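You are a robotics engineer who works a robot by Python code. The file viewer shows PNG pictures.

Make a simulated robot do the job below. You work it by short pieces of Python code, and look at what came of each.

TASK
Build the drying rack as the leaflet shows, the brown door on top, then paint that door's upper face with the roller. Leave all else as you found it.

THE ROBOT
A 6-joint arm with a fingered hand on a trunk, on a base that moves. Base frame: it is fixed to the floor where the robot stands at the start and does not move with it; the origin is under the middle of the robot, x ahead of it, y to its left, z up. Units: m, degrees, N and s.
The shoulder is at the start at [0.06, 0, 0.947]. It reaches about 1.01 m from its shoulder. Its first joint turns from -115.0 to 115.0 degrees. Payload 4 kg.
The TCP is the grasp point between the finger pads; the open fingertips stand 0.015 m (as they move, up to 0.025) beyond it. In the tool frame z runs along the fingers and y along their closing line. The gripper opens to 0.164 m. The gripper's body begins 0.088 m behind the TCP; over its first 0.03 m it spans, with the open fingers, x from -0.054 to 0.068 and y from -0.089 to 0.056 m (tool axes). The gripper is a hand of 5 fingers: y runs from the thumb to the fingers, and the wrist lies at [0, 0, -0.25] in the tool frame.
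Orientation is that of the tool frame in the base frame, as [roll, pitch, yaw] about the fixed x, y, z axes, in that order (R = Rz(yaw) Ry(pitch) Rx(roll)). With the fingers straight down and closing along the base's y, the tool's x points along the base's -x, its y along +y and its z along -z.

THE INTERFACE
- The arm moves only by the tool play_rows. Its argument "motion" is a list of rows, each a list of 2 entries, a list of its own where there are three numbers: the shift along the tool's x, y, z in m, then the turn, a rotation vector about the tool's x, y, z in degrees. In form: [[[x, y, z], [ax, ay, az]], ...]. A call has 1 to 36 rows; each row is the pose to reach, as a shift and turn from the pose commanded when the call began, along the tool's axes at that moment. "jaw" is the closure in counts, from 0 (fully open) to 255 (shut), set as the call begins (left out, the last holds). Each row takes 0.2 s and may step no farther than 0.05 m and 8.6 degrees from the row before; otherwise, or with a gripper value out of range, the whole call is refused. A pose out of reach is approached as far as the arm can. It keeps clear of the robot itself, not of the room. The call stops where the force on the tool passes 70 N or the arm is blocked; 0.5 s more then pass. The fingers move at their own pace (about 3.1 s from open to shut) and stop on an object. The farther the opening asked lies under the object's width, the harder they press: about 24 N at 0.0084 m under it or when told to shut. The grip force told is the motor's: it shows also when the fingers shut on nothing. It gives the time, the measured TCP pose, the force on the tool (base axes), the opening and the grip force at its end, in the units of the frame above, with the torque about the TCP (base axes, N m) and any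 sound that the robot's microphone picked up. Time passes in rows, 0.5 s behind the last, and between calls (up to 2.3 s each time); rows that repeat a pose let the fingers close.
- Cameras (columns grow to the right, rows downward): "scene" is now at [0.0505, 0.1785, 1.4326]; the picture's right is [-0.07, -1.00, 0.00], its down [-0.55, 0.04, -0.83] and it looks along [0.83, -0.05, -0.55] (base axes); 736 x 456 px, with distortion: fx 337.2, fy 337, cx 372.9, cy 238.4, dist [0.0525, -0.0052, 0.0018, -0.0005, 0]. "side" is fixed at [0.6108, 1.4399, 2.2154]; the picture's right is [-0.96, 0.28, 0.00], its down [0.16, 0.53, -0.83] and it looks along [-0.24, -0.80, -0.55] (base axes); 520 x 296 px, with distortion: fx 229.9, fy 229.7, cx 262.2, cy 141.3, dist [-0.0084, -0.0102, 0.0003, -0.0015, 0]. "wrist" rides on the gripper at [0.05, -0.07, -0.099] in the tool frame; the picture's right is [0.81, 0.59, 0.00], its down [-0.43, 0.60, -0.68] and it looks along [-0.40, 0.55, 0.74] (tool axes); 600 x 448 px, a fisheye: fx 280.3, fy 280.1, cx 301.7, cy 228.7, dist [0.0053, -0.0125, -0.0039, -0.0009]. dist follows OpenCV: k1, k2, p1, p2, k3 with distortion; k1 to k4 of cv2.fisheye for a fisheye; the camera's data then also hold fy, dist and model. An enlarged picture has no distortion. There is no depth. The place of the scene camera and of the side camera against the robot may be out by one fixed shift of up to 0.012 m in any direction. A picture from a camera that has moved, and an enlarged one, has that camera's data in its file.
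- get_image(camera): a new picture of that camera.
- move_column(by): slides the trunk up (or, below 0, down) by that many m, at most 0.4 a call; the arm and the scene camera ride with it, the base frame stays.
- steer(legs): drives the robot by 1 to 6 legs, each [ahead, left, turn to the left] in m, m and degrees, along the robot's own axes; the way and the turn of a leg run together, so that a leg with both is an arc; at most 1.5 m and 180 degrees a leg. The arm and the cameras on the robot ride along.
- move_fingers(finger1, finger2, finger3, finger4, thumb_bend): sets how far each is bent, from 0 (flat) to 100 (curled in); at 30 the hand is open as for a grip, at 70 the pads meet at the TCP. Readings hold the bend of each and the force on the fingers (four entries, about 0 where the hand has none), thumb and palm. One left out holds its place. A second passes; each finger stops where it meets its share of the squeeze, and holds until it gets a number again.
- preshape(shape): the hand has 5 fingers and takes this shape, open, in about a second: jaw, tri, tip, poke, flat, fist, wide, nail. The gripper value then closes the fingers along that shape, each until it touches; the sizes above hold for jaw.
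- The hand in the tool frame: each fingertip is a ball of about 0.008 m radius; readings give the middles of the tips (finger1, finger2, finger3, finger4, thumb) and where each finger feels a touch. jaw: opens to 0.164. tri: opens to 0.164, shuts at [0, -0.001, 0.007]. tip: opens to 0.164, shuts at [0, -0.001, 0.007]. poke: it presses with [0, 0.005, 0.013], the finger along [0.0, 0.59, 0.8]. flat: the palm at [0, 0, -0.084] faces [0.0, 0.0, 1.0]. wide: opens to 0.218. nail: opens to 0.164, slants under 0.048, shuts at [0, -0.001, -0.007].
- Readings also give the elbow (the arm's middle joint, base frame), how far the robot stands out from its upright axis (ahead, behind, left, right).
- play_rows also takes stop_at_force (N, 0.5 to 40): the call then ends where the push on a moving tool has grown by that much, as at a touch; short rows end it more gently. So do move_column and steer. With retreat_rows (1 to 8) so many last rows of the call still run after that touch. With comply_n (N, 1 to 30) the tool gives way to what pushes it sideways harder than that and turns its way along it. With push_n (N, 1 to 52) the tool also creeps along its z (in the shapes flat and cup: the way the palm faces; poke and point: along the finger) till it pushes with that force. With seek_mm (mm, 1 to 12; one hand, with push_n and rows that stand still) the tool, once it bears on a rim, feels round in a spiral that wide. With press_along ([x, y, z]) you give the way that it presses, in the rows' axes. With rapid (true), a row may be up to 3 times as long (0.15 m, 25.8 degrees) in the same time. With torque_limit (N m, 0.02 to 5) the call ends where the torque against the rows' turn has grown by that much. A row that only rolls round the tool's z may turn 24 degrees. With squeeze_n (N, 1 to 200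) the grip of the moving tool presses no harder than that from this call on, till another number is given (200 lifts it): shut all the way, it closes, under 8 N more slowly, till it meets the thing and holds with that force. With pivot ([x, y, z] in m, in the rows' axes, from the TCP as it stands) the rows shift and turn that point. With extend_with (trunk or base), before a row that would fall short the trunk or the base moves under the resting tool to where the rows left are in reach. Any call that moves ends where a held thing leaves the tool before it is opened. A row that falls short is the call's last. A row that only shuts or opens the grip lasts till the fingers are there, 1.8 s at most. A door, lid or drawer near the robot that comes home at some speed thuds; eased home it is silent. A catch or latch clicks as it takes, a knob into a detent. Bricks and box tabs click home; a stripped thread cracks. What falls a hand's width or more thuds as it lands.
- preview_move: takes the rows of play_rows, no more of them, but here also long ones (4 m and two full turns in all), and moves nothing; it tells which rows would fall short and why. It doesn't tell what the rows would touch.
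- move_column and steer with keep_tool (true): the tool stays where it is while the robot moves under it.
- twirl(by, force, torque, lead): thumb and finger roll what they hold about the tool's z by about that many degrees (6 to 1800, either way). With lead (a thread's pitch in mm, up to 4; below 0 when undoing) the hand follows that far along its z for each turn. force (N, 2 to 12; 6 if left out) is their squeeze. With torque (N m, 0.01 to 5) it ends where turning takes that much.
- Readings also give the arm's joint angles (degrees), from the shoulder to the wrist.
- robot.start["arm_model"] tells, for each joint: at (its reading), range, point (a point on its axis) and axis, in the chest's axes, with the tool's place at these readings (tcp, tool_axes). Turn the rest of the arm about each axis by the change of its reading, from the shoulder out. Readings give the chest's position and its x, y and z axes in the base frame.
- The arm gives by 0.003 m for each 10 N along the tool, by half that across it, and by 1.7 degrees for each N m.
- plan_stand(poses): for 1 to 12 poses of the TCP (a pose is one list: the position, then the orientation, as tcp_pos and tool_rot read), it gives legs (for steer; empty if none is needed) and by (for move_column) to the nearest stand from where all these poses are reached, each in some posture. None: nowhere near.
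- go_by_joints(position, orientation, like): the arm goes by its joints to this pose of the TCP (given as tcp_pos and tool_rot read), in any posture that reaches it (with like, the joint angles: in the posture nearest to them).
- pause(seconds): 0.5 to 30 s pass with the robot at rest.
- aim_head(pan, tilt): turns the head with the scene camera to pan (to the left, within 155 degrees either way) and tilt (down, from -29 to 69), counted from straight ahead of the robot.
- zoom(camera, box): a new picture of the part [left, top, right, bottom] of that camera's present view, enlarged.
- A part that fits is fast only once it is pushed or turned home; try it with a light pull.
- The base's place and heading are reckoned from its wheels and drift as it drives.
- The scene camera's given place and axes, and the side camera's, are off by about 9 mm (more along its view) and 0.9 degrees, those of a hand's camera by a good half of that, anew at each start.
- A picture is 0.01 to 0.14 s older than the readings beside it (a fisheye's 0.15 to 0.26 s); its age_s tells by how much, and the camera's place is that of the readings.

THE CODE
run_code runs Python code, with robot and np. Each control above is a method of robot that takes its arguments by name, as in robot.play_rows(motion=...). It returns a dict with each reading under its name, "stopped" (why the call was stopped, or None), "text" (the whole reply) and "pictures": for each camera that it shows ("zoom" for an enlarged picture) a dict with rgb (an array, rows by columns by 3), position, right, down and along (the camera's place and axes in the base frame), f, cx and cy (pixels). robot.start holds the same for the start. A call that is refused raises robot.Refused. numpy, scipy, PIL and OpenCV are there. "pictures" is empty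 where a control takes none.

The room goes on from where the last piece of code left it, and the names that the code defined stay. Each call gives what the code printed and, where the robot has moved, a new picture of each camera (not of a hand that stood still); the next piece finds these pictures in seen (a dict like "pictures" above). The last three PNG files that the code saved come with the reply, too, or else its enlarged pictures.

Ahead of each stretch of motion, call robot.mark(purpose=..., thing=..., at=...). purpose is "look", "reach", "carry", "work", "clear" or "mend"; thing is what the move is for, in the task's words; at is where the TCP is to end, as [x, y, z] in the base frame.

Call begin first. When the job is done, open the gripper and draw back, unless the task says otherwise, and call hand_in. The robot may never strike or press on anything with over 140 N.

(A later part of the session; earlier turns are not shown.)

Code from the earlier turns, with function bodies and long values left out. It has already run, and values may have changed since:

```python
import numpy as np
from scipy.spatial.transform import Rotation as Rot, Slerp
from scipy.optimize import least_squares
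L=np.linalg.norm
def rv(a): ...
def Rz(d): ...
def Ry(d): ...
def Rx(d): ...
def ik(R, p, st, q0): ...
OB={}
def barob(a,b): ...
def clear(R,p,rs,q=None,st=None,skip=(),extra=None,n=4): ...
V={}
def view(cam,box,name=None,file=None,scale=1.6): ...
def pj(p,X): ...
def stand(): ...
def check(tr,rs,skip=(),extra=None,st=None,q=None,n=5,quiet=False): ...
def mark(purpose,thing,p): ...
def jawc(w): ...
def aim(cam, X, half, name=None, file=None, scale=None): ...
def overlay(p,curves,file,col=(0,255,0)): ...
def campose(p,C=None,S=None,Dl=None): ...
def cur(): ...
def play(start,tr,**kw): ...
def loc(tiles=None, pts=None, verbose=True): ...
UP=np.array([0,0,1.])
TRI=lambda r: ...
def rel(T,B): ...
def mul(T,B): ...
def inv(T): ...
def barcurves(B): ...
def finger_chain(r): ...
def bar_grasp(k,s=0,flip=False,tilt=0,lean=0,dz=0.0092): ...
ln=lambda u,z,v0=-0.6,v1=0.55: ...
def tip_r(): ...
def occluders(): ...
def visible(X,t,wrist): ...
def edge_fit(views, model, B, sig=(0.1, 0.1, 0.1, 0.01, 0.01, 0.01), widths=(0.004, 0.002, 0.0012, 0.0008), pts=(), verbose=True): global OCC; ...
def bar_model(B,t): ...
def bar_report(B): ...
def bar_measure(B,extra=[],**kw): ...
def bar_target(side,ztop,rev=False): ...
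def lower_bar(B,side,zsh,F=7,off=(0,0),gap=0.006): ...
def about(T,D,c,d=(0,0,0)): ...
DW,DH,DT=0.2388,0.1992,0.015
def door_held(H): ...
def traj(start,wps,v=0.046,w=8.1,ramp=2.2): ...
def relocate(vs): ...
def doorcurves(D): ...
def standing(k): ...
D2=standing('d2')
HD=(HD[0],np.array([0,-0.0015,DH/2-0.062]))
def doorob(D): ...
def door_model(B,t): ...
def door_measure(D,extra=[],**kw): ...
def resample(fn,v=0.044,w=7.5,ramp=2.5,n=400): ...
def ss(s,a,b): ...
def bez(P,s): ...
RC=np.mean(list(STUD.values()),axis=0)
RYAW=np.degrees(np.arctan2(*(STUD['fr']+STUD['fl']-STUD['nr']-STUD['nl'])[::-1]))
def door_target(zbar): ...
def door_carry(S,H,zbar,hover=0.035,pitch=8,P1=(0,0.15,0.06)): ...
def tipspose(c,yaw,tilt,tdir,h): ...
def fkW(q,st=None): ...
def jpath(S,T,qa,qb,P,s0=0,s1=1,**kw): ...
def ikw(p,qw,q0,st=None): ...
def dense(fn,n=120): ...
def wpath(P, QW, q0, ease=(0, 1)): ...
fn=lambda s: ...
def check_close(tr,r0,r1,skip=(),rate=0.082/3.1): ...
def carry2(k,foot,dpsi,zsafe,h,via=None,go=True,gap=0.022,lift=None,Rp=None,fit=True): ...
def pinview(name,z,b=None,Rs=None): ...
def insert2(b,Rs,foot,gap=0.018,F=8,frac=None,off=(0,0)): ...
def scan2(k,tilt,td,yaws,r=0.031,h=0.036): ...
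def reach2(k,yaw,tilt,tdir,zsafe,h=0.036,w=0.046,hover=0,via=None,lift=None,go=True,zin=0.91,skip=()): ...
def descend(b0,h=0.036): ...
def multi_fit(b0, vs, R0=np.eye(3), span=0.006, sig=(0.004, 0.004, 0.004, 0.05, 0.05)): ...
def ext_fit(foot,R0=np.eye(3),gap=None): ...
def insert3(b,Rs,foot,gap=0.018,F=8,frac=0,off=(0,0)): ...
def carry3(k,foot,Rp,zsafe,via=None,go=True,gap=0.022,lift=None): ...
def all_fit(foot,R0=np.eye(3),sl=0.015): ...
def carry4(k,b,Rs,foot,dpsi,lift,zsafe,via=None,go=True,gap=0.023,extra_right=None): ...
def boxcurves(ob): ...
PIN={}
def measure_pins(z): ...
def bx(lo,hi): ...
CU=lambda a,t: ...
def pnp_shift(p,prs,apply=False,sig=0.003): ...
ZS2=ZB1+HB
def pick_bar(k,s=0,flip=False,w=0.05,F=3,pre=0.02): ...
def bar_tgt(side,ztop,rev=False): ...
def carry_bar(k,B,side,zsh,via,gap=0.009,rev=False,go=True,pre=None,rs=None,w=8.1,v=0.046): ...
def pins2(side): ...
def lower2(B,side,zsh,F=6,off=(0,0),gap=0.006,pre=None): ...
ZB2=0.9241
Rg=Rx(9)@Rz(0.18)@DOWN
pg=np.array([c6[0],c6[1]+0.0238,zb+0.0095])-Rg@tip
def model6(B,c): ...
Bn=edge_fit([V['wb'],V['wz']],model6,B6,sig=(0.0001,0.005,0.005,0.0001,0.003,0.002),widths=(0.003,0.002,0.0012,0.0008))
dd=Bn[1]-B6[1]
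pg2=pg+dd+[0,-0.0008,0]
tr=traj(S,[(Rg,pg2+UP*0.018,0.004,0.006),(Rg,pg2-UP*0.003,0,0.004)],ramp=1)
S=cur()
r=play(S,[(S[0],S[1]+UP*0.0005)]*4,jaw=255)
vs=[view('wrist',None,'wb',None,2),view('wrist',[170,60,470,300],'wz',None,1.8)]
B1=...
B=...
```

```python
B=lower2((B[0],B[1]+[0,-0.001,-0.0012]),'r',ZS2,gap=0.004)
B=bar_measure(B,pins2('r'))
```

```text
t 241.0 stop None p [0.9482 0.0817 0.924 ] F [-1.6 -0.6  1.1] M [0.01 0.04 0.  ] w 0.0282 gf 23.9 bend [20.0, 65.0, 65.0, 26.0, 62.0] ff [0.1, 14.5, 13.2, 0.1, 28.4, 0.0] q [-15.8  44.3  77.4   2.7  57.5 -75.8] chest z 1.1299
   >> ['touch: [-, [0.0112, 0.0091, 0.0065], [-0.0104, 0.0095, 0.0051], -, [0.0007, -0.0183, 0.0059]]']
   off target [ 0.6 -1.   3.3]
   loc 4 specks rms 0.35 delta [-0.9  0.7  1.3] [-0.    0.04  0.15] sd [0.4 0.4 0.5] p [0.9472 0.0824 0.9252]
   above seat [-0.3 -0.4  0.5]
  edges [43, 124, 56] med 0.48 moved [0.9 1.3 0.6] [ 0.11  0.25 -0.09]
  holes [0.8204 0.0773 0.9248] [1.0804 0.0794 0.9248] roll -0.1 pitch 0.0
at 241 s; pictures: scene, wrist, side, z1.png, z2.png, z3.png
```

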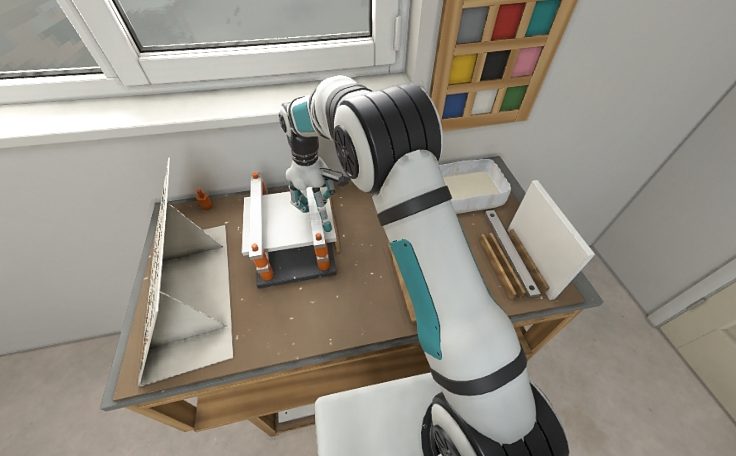

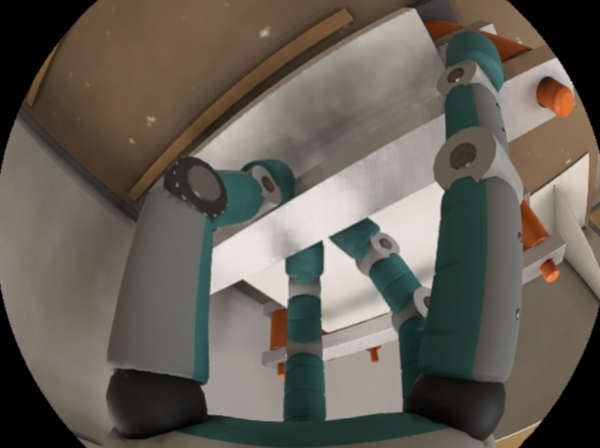

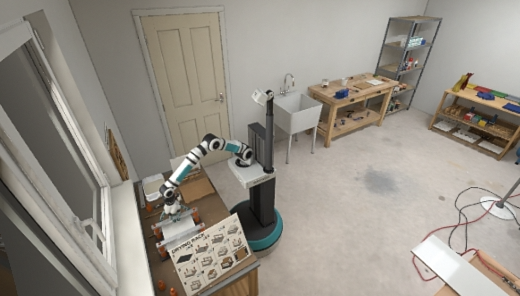

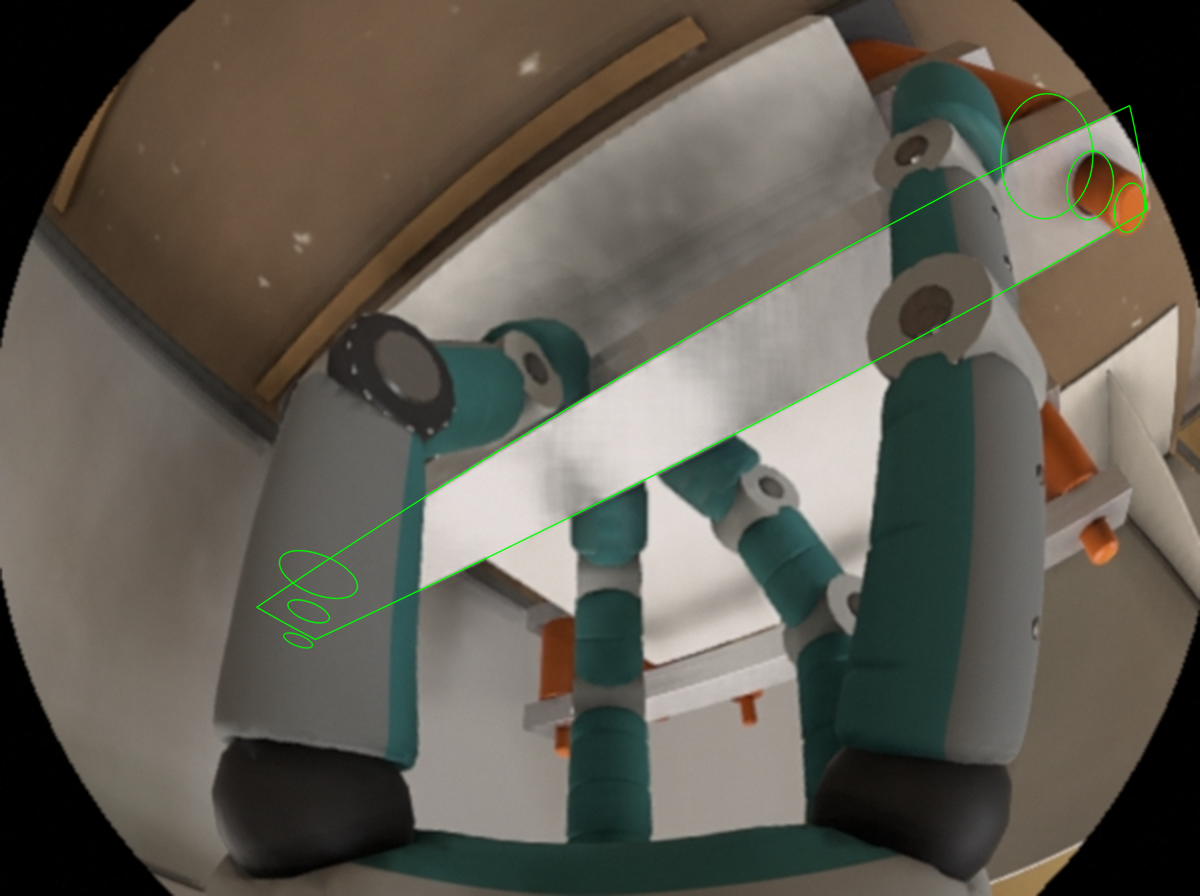

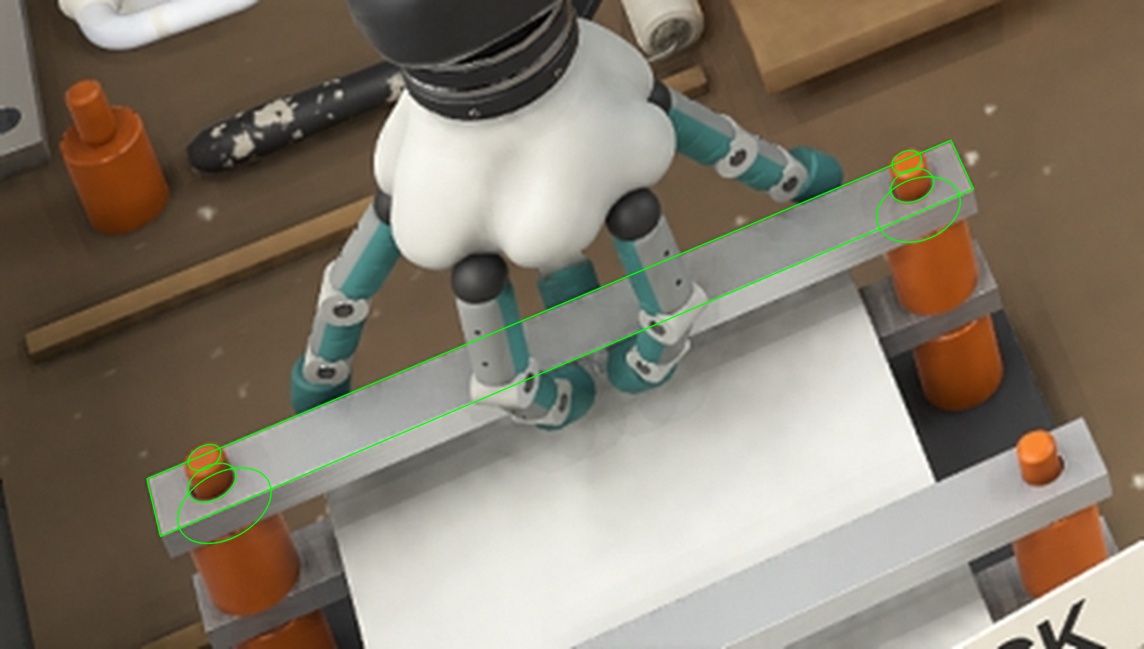

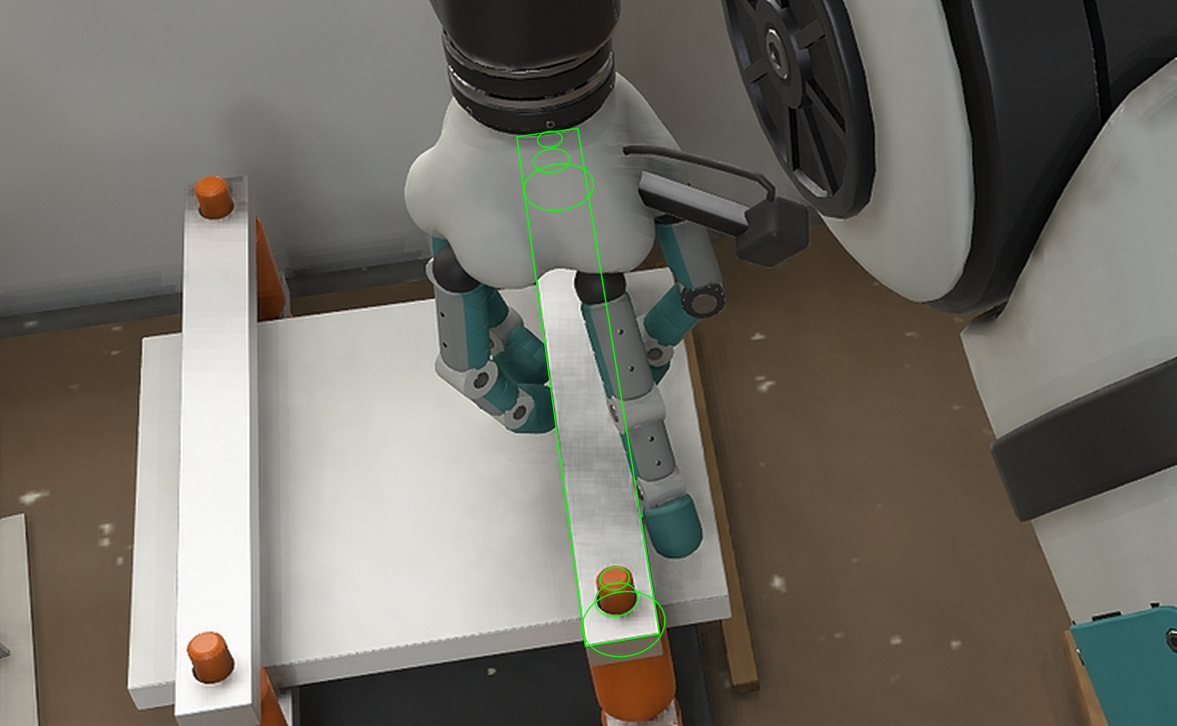

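```python
OB['br2']=barob(np.r_[PIN['nr'][:2],ZB2],np.r_[PIN['fr'][:2],ZB2])
Tg=mul(D2,inv(HD));print(Tg)
S=cur()
tr=[S]+traj(S,[(None,S[1]+UP*0.045,0.025),(Tg[0],[0.78,-0.33,1.03],0.1),(Tg[0],Tg[1]+UP*0.105,0.03),(Tg[0],Tg[1],0,0.03)])
e,bb,_=check(tr[1:],TRI(0.034))
if e<0.5 and bb[0][0]>0.003:
    mark('reach','white door 2',Tg[1]);play(S,tr,jaw=jawc(0.052));loc()
    D=door_measure(D2,sig=(0.02,0.02,0.02,0.003,0.003,0.003))
```

```text
(array([[-1.    , -0.0052,  0.    ],
       [-0.0052,  1.    ,  0.    ],
       [ 0.    ,  0.    , -1.    ]]), array([ 0.7293, -0.4896,  0.924 ]))
22 rows; ik err 0.0 qmin [ -16.   17.   77.   -0.   50. -135.] qmax [ 44.  44. 106.   3.  61. -76.] dq 5.0 
   [(0.0013, 'd2', 'f1', 21), (0.006, 'br2', 't5', 0), (0.0206, 'nr2', 't1', 0), (0.0231, 'fr2', 't4', 0), (0.0383, 'door1', 't5', 0)]
at 241 s; pictures: none, as the robot has not moved
```

```python
tr=[S]+traj(S,[(None,S[1]+UP*0.045,0.025),(Tg[0],[0.78,-0.33,1.03],0.1),(Tg[0],Tg[1]+UP*0.105,0.03),(Tg[0],Tg[1]+[0,-0.001,0.045],0,0.03)])
e,bb,_=check(tr[1:],TRI(0.034))
if e<0.5 and bb[0][0]>0.003:
    mark('reach','white door 2',Tg[1]);play(S,tr,jaw=jawc(0.052));loc()
    vs=[view('wrist',None,'wb',None,2)]
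    D=edge_fit(vs,door_model,D2,sig=(0.01,0.01,0.01,0.003,0.003,0.003));print(D[1]-D2[1])
    overlay(vs[0],[c@D[0].T+D[1] for c in door_model(D,campose(vs[0])[1])],'z1.png')
```

```text
20 rows; ik err 0.0 qmin [ -16.   17.   77.   -0.   55. -135.] qmax [ 44.  44. 106.   3.  61. -76.] dq 6.0 
   [(0.006, 'br2', 't5', 0), (0.0122, 'd2', 't3', 19), (0.0207, 'nr2', 't1', 0), (0.0232, 'fr2', 't4', 0), (0.0387, 'door1', 't5', 0)]
t 247.4 stop None p [ 0.7322 -0.4901  0.9642] F [-0.4 -0.3 -0.3] M [-0.03  0.02  0.  ] w 0.0529 gf 0.1 bend [0.0, 57.0, 57.0, 0.0, 57.0] ff [0.1, 0.0, 0.0, 0.1, 0.1, 0.0] q [  44.    29.1   96.6    0.    54.4 -134.4] chest z 1.1297
   off target [ 2.9  0.5 -4.8]
   loc: too few specks
  edges [63] med 0.34 moved [ 0.7  0.3 -2.1] [0.62 0.51 0.57]
[-0.0007  0.0021 -0.0003]
at 247 s; pictures: scene, wrist, side, z1.png
```

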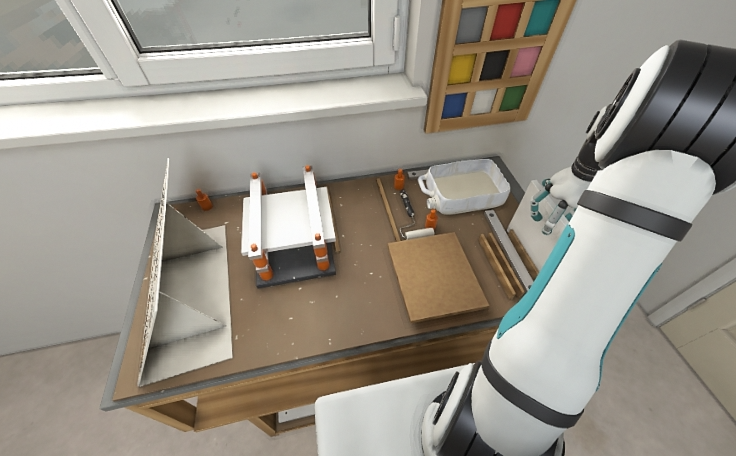

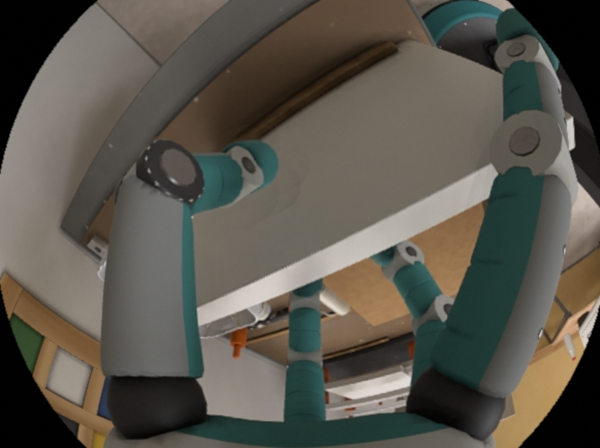

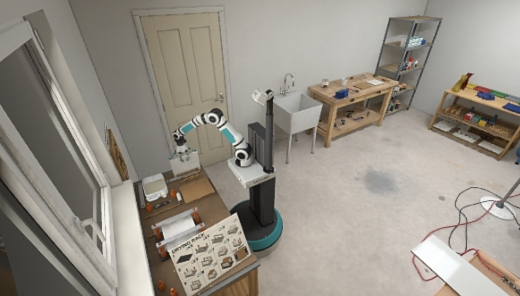

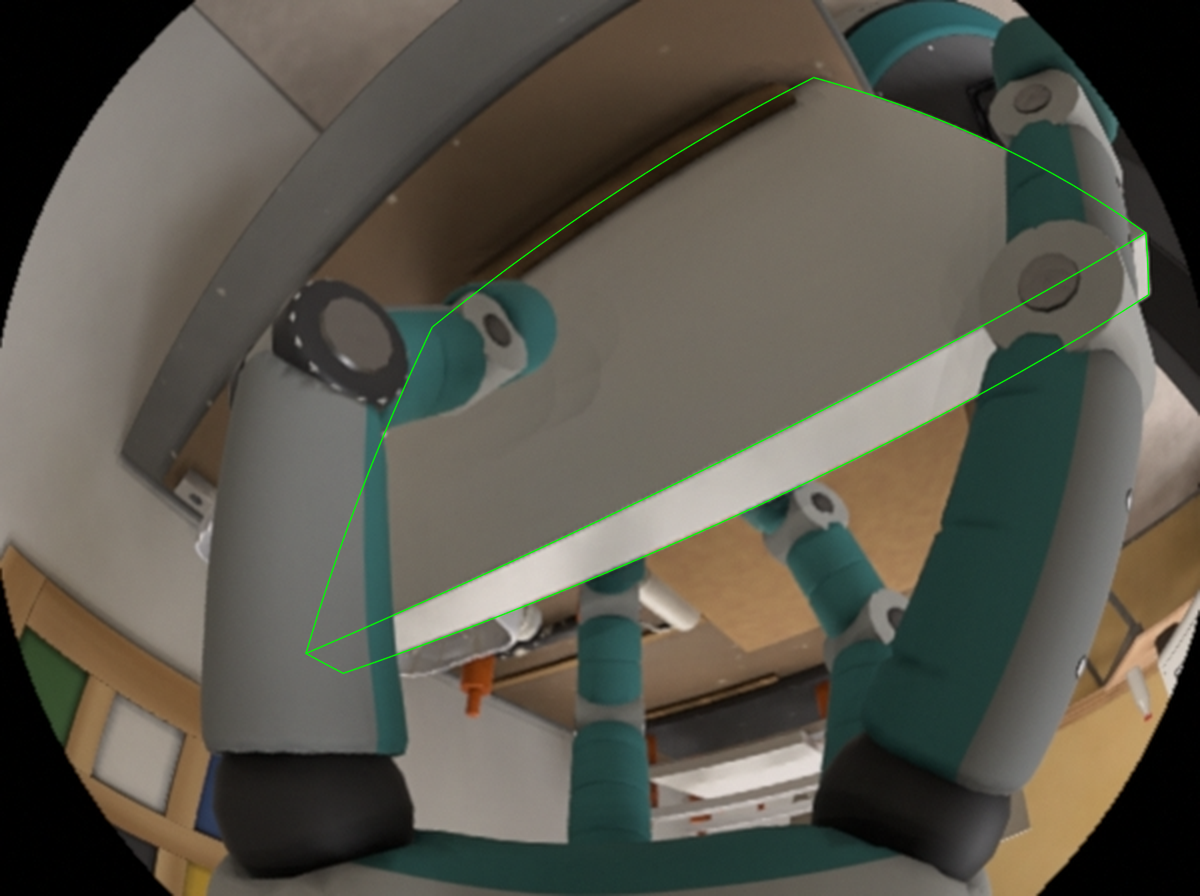

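```python
Tg=mul(D,inv(HD));S=cur();print((Tg[1]-S[1])*1000)
tr=traj(S,[(Tg[0],Tg[1]+[0,-0.001,0],0,0.015)],ramp=1.5)
r=play(S,tr,jaw=jawc(0.044))
S=cur();r=play(S,[S]*4,jaw=255);print(r['fingertips'])
vs=[view('wrist',None,'wb',None,2)]
D=edge_fit(vs,door_model,D,sig=(0.01,0.01,0.01,0.003,0.003,0.003));H=rel(cur(),D);print(H)
overlay(vs[0],[c@D[0].T+D[1] for c in door_model(D,campose(vs[0])[1])],'z1.png')
```

```text
[ -3.9733   2.999  -40.4955]
t 248.7 stop None p [ 0.7273 -0.4885  0.9244] F [-0.6  1.3  0.4] M [-0.06  0.01  0.02] w 0.0435 gf 0.0 bend [0.0, 59.0, 59.0, 0.0, 59.0] ff [0.0, 0.0, 0.0, 0.0, 0.0, 0.0] q [  44.3   31.3   99.6    0.1   48.4 -134.3] chest z 1.1297
   read-pred [-2.  -1.   1.7] [0.32 0.17 0.11]
   off target [-0.9 -0.4  0.6]
t 251.0 stop None p [ 0.7267 -0.4886  0.9249] F [ 0.7 -0.1 -0.3] M [0.02 0.01 0.03] w 0.0134 gf 24.0 bend [19.0, 68.0, 68.0, 16.0, 66.0] ff [0.0, 13.2, 12.6, 0.0, 22.4, 0.0] q [  44.4   31.3   99.6    0.1   48.3 -134.4] chest z 1.1297
   read-pred [-1.3 -0.4  1.6] [0.2  0.11 0.08]
   >> ['mean force: [0.05, -0.09, 0.23]', 'touch: [-, [0.0061, 0.0073, 0.0062], [-0.0063, 0.0081, 0.005], -, [0.0004, -0.0087, 0.0061]]']
   off target [-0.6 -0.1  0.5]
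[[0.0988, -0.0318, 0.0002], [0.0055, 0.0106, 0.0059], [-0.0062, 0.0112, 0.0053], [-0.0999, -0.0327, 0.0013], [-0.0005, -0.0141, 0.0054]]
  edges [44] med 0.23 moved [-0.8 -1.   1.4] [-0.13 -0.18 -0.28]
(array([[ 1.    ,  0.0036, -0.0024],
       [-0.0024, -0.0012, -1.    ],
       [-0.0036,  1.    , -0.0012]]), array([-0.0023, -0.0015,  0.0378]))
at 251 s; pictures: scene, wrist, side, z1.png
```

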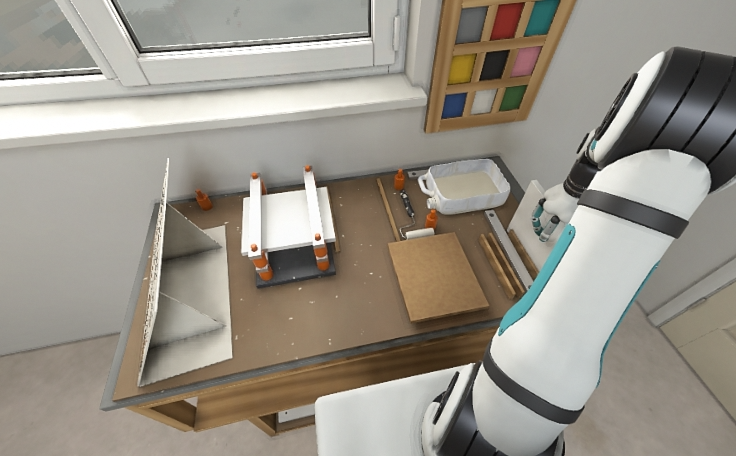

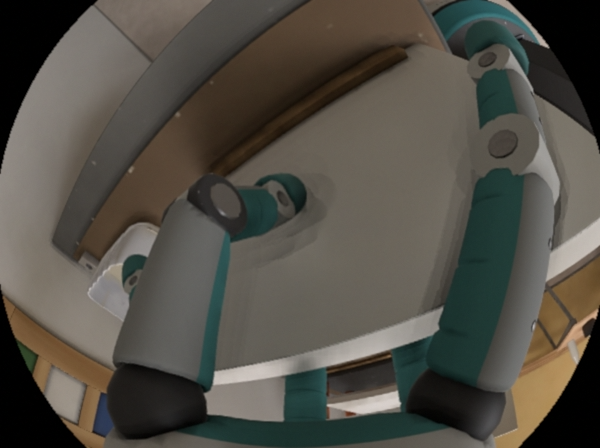

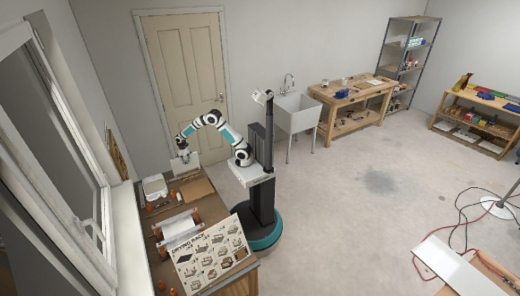

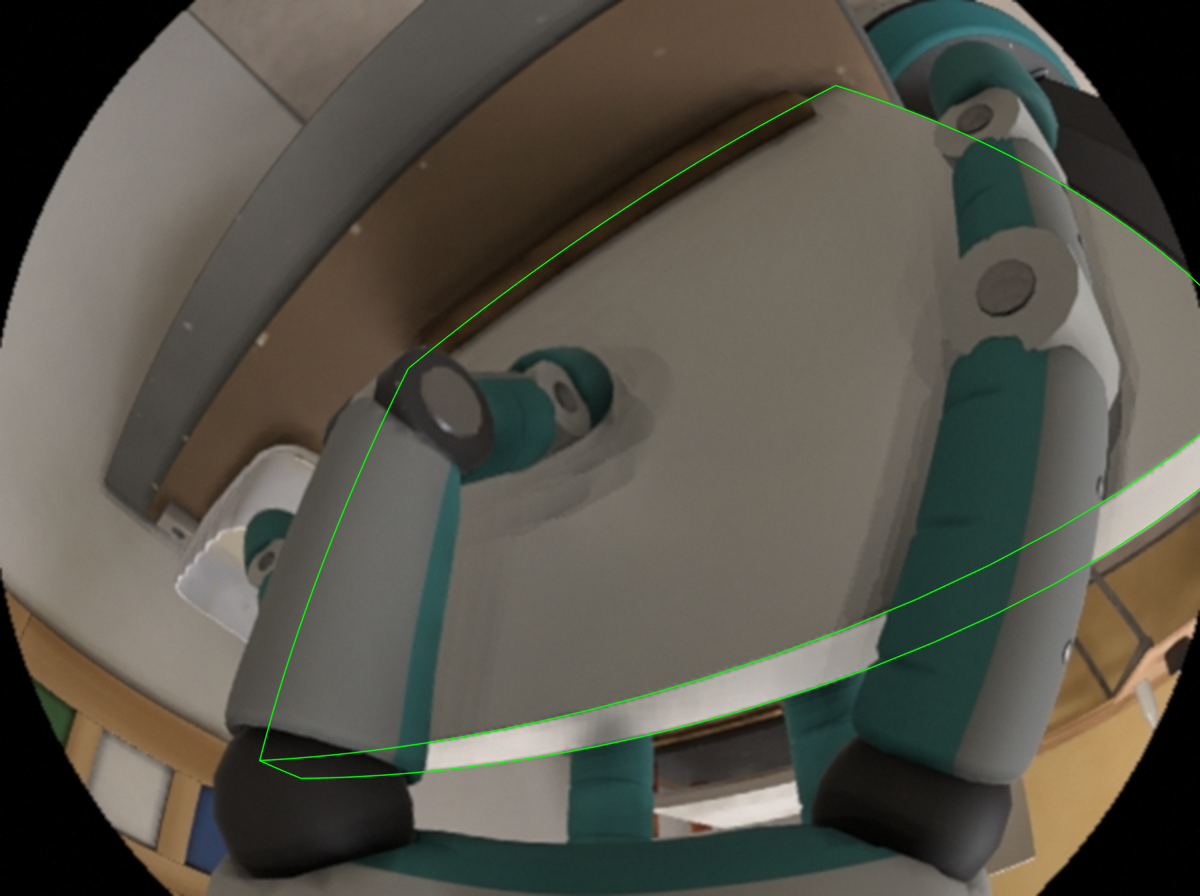

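```python
S=cur();OB.pop('d2',None)
Hc=(H[0],H[1]+[0,0,0.0045])
S1=(S[0],S[1]+UP*0.075)
lift=traj(S,[(None,S1[1],0,0.03)])
car=door_carry(S1,Hc,ZB2,hover=0.038,pitch=9,P1=(0,0.15,0.09))
tr=lift+car
e,bb,_=check(tr[2:],[0.095,0.015,0.015,0.095,0.015],extra=door_held(Hc))
print(len(tr),tr[-1][1])
# final pose check
Tf=mul(door_target(ZB2),inv(Hc));Tf=about(Tf,Ry(9),Tf[1]+Tf[0][:,2]*0.006);print(Tf[1],ik(*Tf,stand(),[-38,50,115,-140,75,-6]))
print(clear(*Tf,TRI(0.025),q=[-38,50,115,-140,75,-6],st=stand()))
```

```text
29 rows; ik err 0.0 qmin [ -39.    3.   97. -139.   53. -134.] qmax [ 44.  36. 131.   0.  65. -13.] dq 9.0 
   [(0.018, 'hold2', 'held', 0), (0.0359, 'br2', 'f2', 28), (0.0373, 'fr2', 'held', 28), (0.0374, 'fl2', 'held', 28), (0.0387, 'nr2', 'f2', 28)]
31 [0.9098 0.1497 0.9902]
[0.9072 0.1497 0.9311] (array([ -37.6148,   44.8751,  120.9408, -140.5752,   69.7293,   -8.8681]), np.float64(2.5866559915303327e-13))
[(0.0034, 'door1', 'f2'), (0.0067, 'br2', 'body'), (0.0131, 'bl2', 'body'), (0.0131, 'nr2', 'body')]
at 251 s; pictures: none, as the robot has not moved
```

```python
def door_carry2(S,H,zbar,hover=0.038,pitch=9,up=0.05,P1=(0,0.15,0.11),dv=0,hi=0.11):
    Dt=door_target(zbar);Dt=(Dt[0],Dt[1]+[0,dv,0]);fe=Dt[1]+Dt[0]@[0,DH/2,-DT/2]
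    Dh=about(Dt,Ry(pitch),fe,UP*hover);Th=mul(Dh,inv(H));p0=S[1]+UP*up
    E=Th[0]@(Rz(90)@Rx(pitch-90)@S[0]).T;e=Rot.from_matrix(E).as_rotvec()
    P=[p0,p0+UP*0.06,p0+P1,Th[1]+[-0.07,-0.10,hi],Th[1]+[0,0,0.07],Th[1]]
    g=lambda s:(rv(e*ss(s,0,0.85))@Rz(90*ss(s,0.14,0.88))@Rx((pitch-90)*ss(s,0.04,0.72))@S[0],bez(P,s))
    return resample(lambda s:(S[0],S[1]+UP*up*s/0.1) if s<0.1 else g((s-0.1)/0.9),w=6.5,v=0.04)
tr=door_carry2(S,Hc,ZB2,dv=0.001)
e,bb,_=check(tr[2:],[0.095,0.015,0.015,0.095,0.015],extra=door_held(Hc))
print([t[1].round(3) for t in tr[:5]])
if e<0.5 and bb[0][0]>0.005:
    mark('carry','white door 2',Tf[1]);r=play(S,tr);loc()
    Dg=mul(cur(),Hc);Dg=about(Dg,Ry(3),cur()[1])
    D=door_measure(Dg,widths=(0.006,0.003,0.0015,0.0008))
```

```text
25 rows; ik err 0.0 qmin [ -38.   -1.   98. -139.   44. -134.] qmax [ 44.  36. 141.  -0.  65. -13.] dq 8.0 
   [(0.0321, 'hold2', 'held', 0), (0.0366, 'br2', 'f2', 24), (0.0373, 'fr2', 'held', 24), (0.0375, 'fl2', 'held', 24), (0.0388, 'bl2', 'held', 24)]
[array([ 0.727, -0.489,  0.933]), array([ 0.727, -0.489,  0.956]), array([ 0.727, -0.484,  0.991]), array([ 0.73 , -0.455,  1.016]), array([ 0.734, -0.426,  1.029])]
t 257.0 stop None p [0.9091 0.15   0.9898] F [ 0.1  0.2 -4.7] M [0.01 0.18 0.  ] w 0.0134 gf 23.8 bend [27.0, 68.0, 68.0, 26.0, 66.0] ff [1.3, 17.1, 14.2, 0.6, 23.5, 0.1] q [ -37.1   35.2  124.5 -139.5   65.   -13. ] chest z 1.1305
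   read-pred [-1.8 -1.5  0.1] [-0.1   0.13  0.  ]
   >> ['touch: [[0.0588, -0.0112, -0.0644], [0.0072, 0.0057, 0.0059], [-0.0077, 0.0063, 0.0066], [-0.0602, -0.0113, -0.0631], [0.0, -0.0089, 0.0062]]']
   off target [-0.7 -0.6 -0.4]
   loc: too few specks
  edges [37, 62, 14] med 0.45 moved [-2.1 -1.5 -1.2] [3.05 0.17 0.35]
  door [0.949  0.1547 0.9816] x [ 0.0092 -0.9999 -0.0042] normal [ 0.1564 -0.0027  0.9877] in hand [-4.4  1.9 40.7] [ 0.1 -0.1  0.1]
at 257 s; pictures: scene, wrist, side, z1.png, z2.png, z3.png
```

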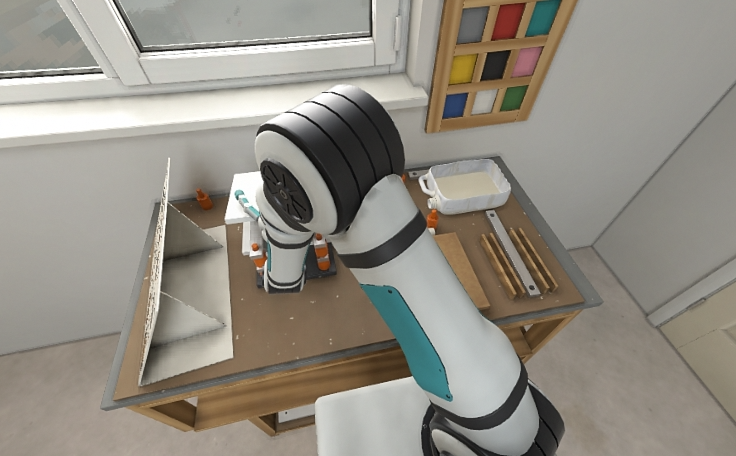

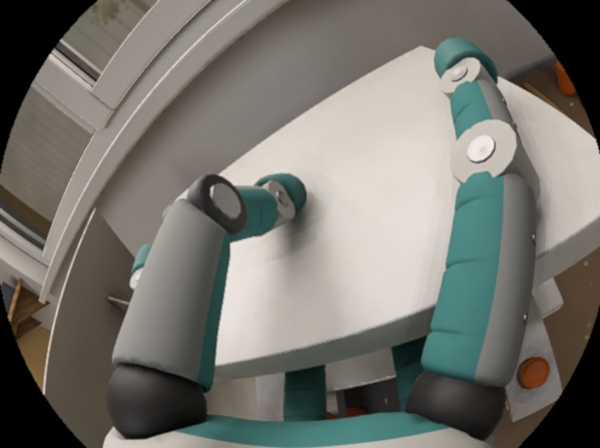

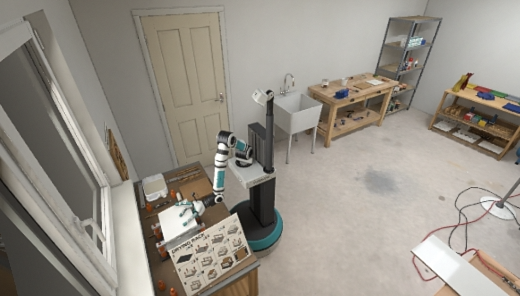

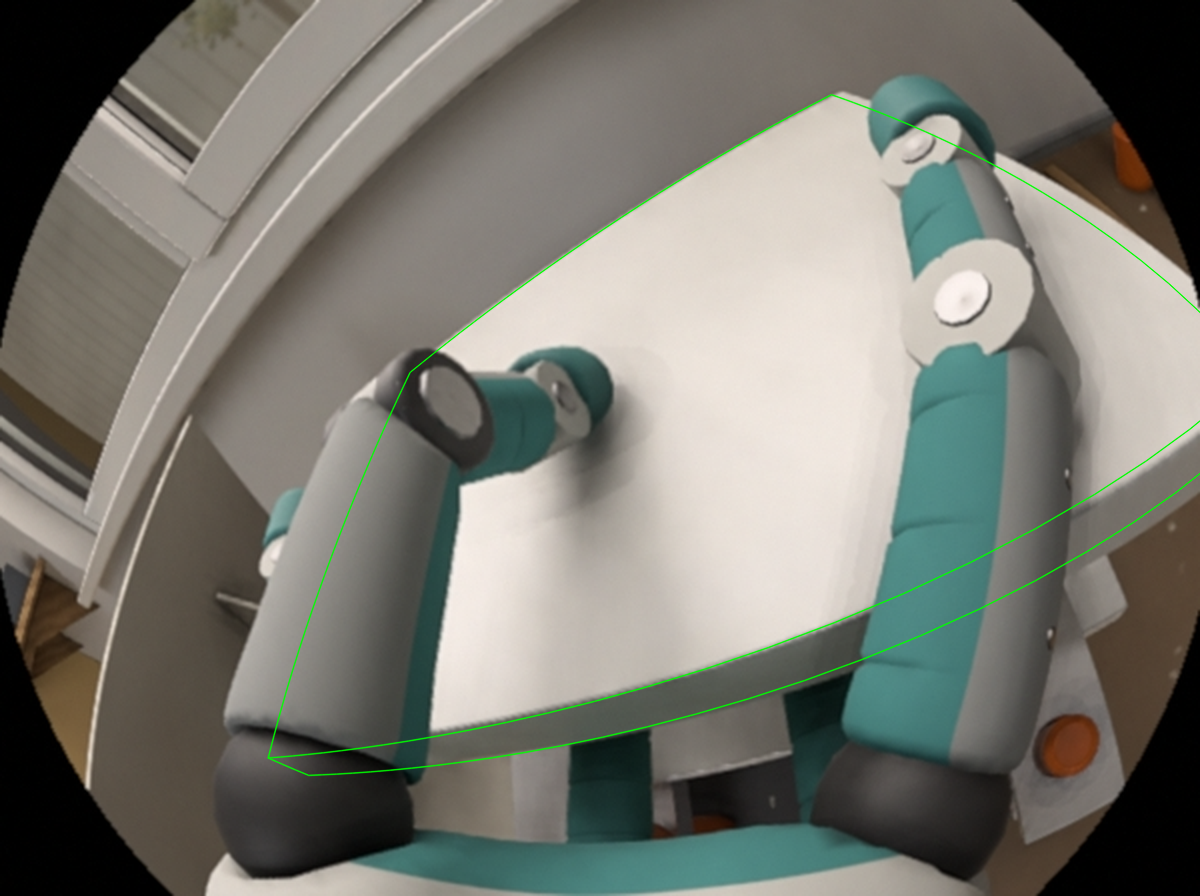

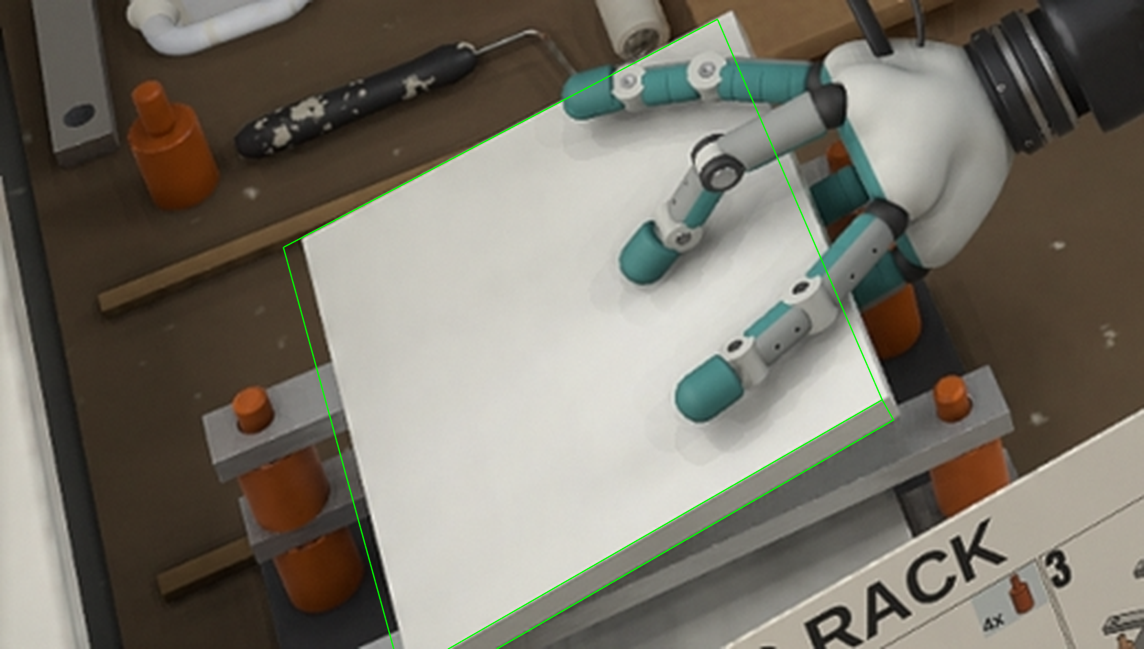

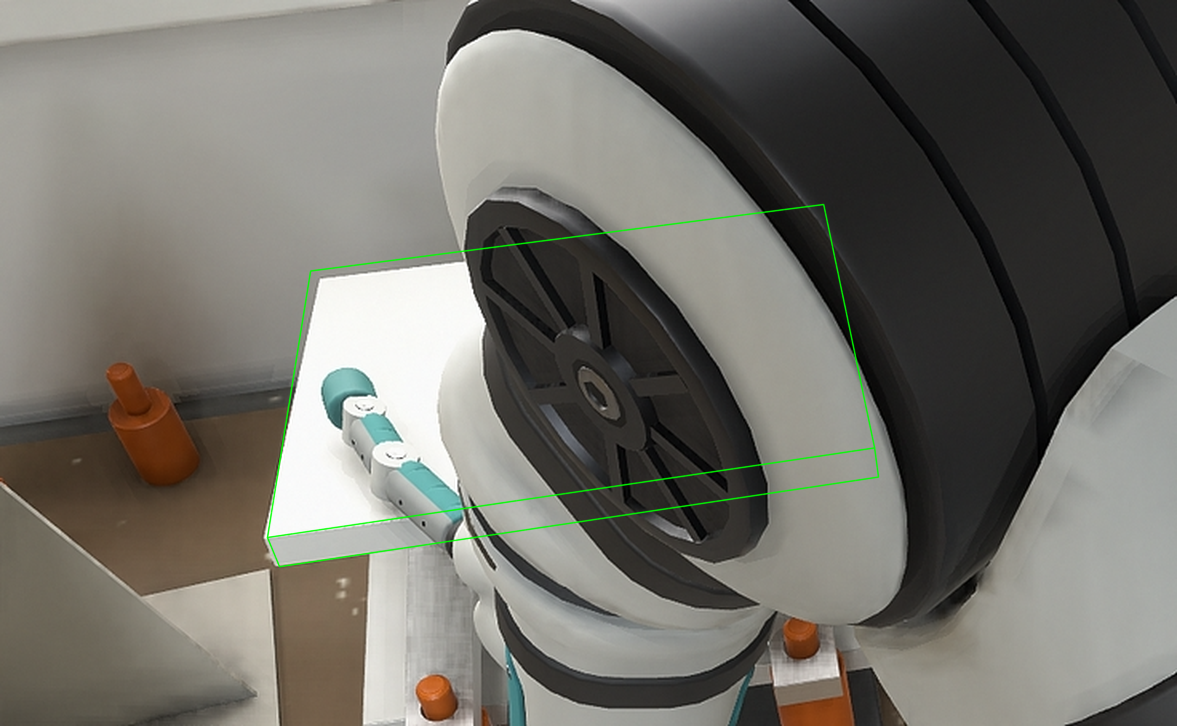

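```python
def corner_fit(D,pts,sig=(0.1,0.1,0.1,0.02,0.02,0.02)):
    pose=lambda x:(rv(x[:3])@D[0],D[1]+x[3:])
    def f(x):
        R,c=pose(x);return np.concatenate([(pj(V[k],R@(np.array(s)*[DW/2,DH/2,DT/2])+c)-uv)/1.5 for k,s,uv in pts]+[x/np.array(sig)])
    s=least_squares(f,np.zeros(6),x_scale=[.01]*3+[.001]*3);print('  res',(s.fun[:-6]*1.5).round(0));return pose(s.x)
def show_door(D,ks=('wb','db','sb')):
    for k,f in zip(ks,['z1.png','z2.png','z3.png']): overlay(V[k],[c@D[0].T+D[1] for c in door_model(D,campose(V[k])[1])],f)
    print('  door',D[1],'yaw',np.degrees(np.arctan2(D[0][1,1],D[0][0,1])).round(2),'pitch',np.degrees(np.arcsin(-D[0][2,1])).round(1),'roll',np.degrees(np.arcsin(D[0][2,0])).round(1),'far edge',D[1]+D[0]@[0,DH/2,-DT/2])
D=corner_fit(D,[('db',(1,1,1),(301,238)),('db',(1,-1,1),(733,12)),('db',(-1,-1,1),(886,397)),('db',(-1,-1,-1),(899,415)),('sb',(-1,1,1),(318,279)),('sb',(-1,-1,1),(265,537)),('sb',(-1,-1,-1),(277,565))])
D=edge_fit([V['db'],V['sb']],door_model,D,widths=(0.0015,0.001,0.0008))
show_door(D);print(cur())
```

```text
res [ 0.  1. -1. -0. -0. -2. -1.  0.  2. -1. -1.  1. -1.  2.]
  edges [114, 18] med 0.35 moved [-0.5 -0.3  0.4] [-0.12 -0.44  0.13]
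  door [0.9439 0.1537 0.9814] yaw -0.47 pitch 10.4 roll 0.1 far edge [1.0405 0.1529 0.9559]
(array([[ 0.007 , -0.1585,  0.9873],
       [-1.    ,  0.0017,  0.0073],
       [-0.0029, -0.9874, -0.1585]]), array([0.9091, 0.15  , 0.9898]))
at 257 s; pictures: z1.png, z2.png, z3.png
```

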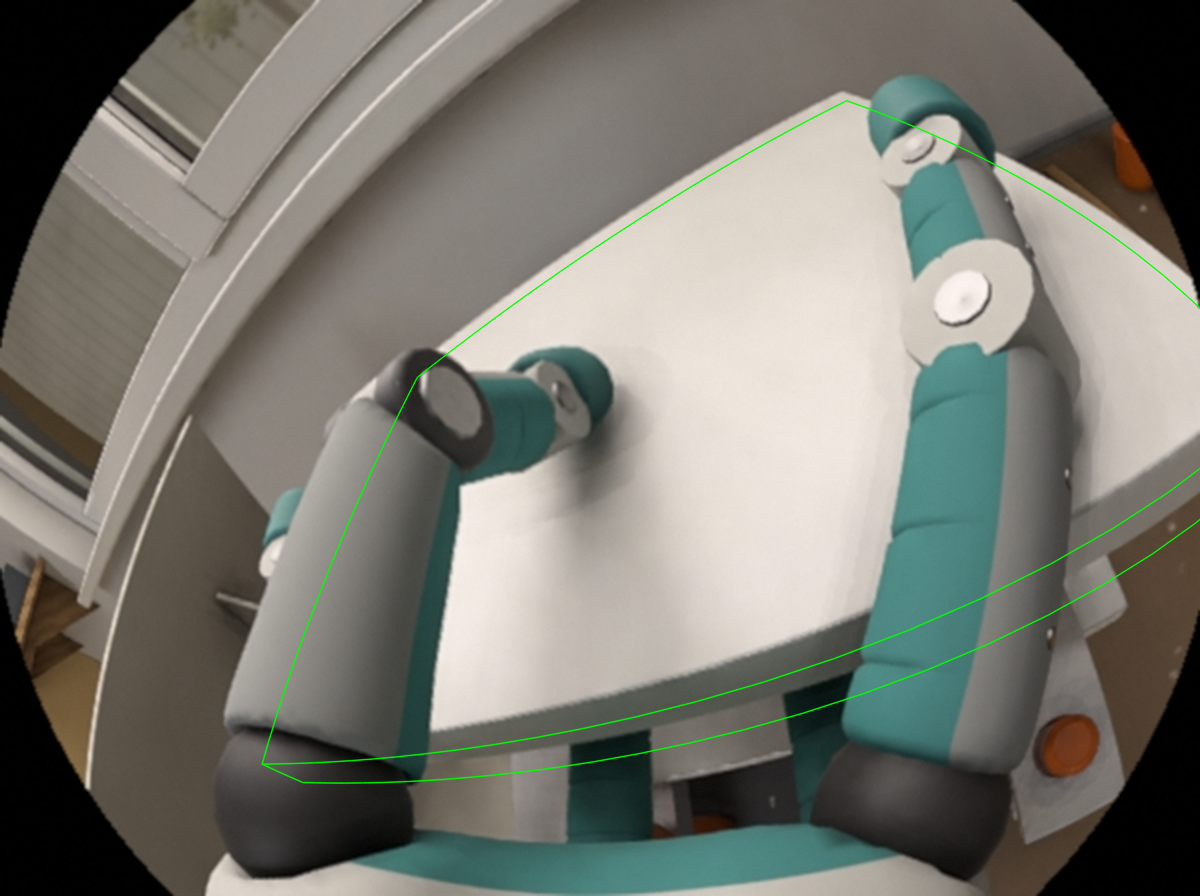

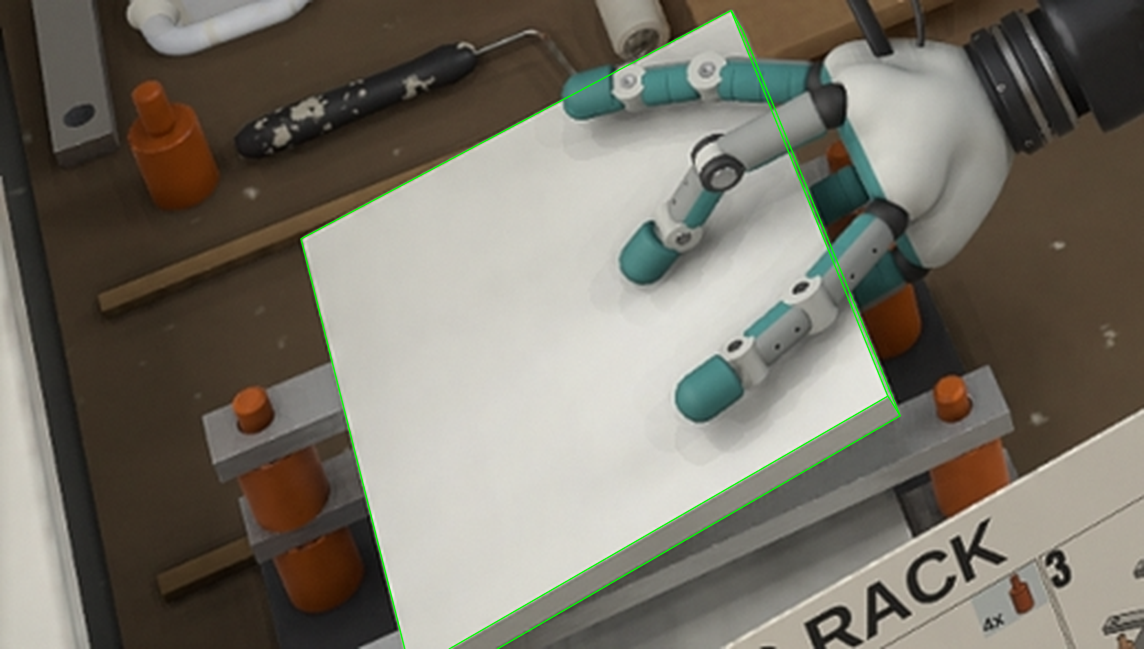

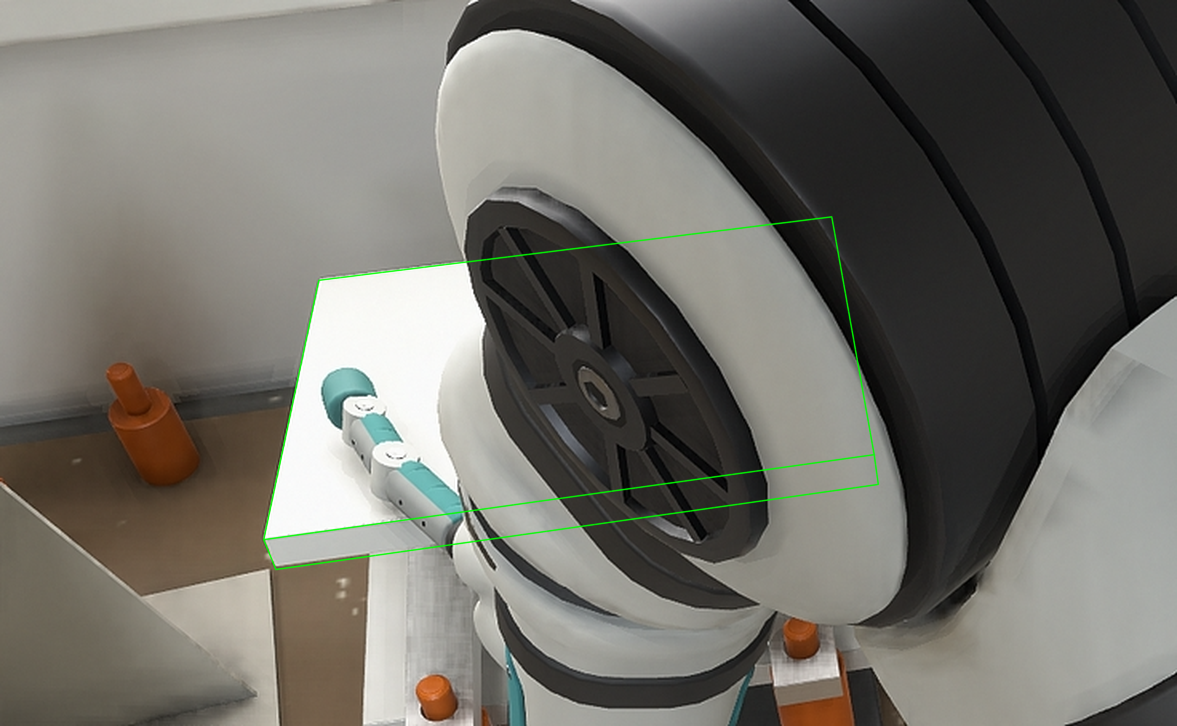

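```python
def door_lower(D,zbar,F=7,extra=0.003):
    S=cur();fe=D[1]+D[0]@[0,DH/2,-DT/2];pit=np.degrees(np.arcsin(-D[0][2,1]));yaw=np.degrees(np.arctan2(D[0][1,1],D[0][0,1]))
    tgt=np.r_[RC[0]+DH/2,RC[1]+0.0003,zbar];R1=Rz(RYAW-yaw)@S[0];piv=S[1]+S[0][:,2]*0.006
    T1=about(S,Rz(RYAW-yaw),fe,tgt-fe);pv1=T1[1]+T1[0][:,2]*0.006
    d=tgt+Ry(-pit)@(pv1-tgt)-pv1;p2=T1[1]+d-UP*extra;print('  phase1',((T1[1]-S[1])*1000).round(1),'phase2',(d*1000).round(1))
    n1=int(np.ceil(L(T1[1]-S[1])/0.0048));n2=int(np.ceil(L(d)/0.0035))
    tr=[(Rz((RYAW-yaw)*min(1,2*k/n1))@S[0],S[1]+(T1[1]-S[1])*[min(1,1.5*k/n1),min(1,1.5*k/n1),k/n1]) for k in range(1,n1+1)]+[(R1,T1[1]+(p2-T1[1])*k/n2) for k in range(1,n2+1)]
    check(tr,TRI(0.015));mark('carry','door',p2)
    return play(S,tr,stop_at_force=F)
r=door_lower(D,ZB2)
Dt=door_target(ZB2)
view('wrist',None,'wb',None,2);aim('side',Dt[1],0.25,'db');aim('scene',Dt[1],0.22,'sb');show_door(Dt)
```

```text
phase1 [  8.5  -1.8 -31.8] phase2 [ -3.9   0.  -23.3]
14 rows; ik err 0.0 qmin [ -37.   36.  121. -143.   65.  -13.] qmax [ -36.   45.  124. -140.   69.   -9.] dq 1.0 
   [(0.0047, 'br2', 'body', 13), (0.0092, 'nr2', 'body', 12), (0.0106, 'door1', 'f2', 13), (0.0159, 'bl2', 'body', 13), (0.0197, 'nl2', 'body', 13)]
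t 260.6 stop stopped in row 14: the force on the tool changed by as much as was asked; the commanded pose now lies on the row's line, as far along as the tool got p [0.9147 0.1502 0.9343] F [ 0.1  0.2 -2.3] M [ 0.08 -0.1  -0.02] w 0.0137 gf 24.4 bend [27.0, 67.0, 67.0, 27.0, 66.0] ff [0.1, 17.1, 13.4, 0.1, 28.6, 0.0] q [ -36.6   45.   120.4 -142.2   70.2   -9. ] chest z 1.1304
   >> ['touch: [-, [0.0085, 0.0056, 0.0052], [-0.0089, 0.0063, 0.006], -, [-0.0005, -0.0095, 0.0056]]', "stopped in row 14: the force on the tool changed by as much as was asked; the commanded pose now lies on the row's line, as far along as the tool got"]
   off target [1.  2.  2.6]
  door [0.9494 0.1523 0.9316] yaw 0.21 pitch -0.0 roll 0.0 far edge [1.049  0.1527 0.9241]
at 261 s; pictures: scene, wrist, side, z1.png, z2.png, z3.png
```

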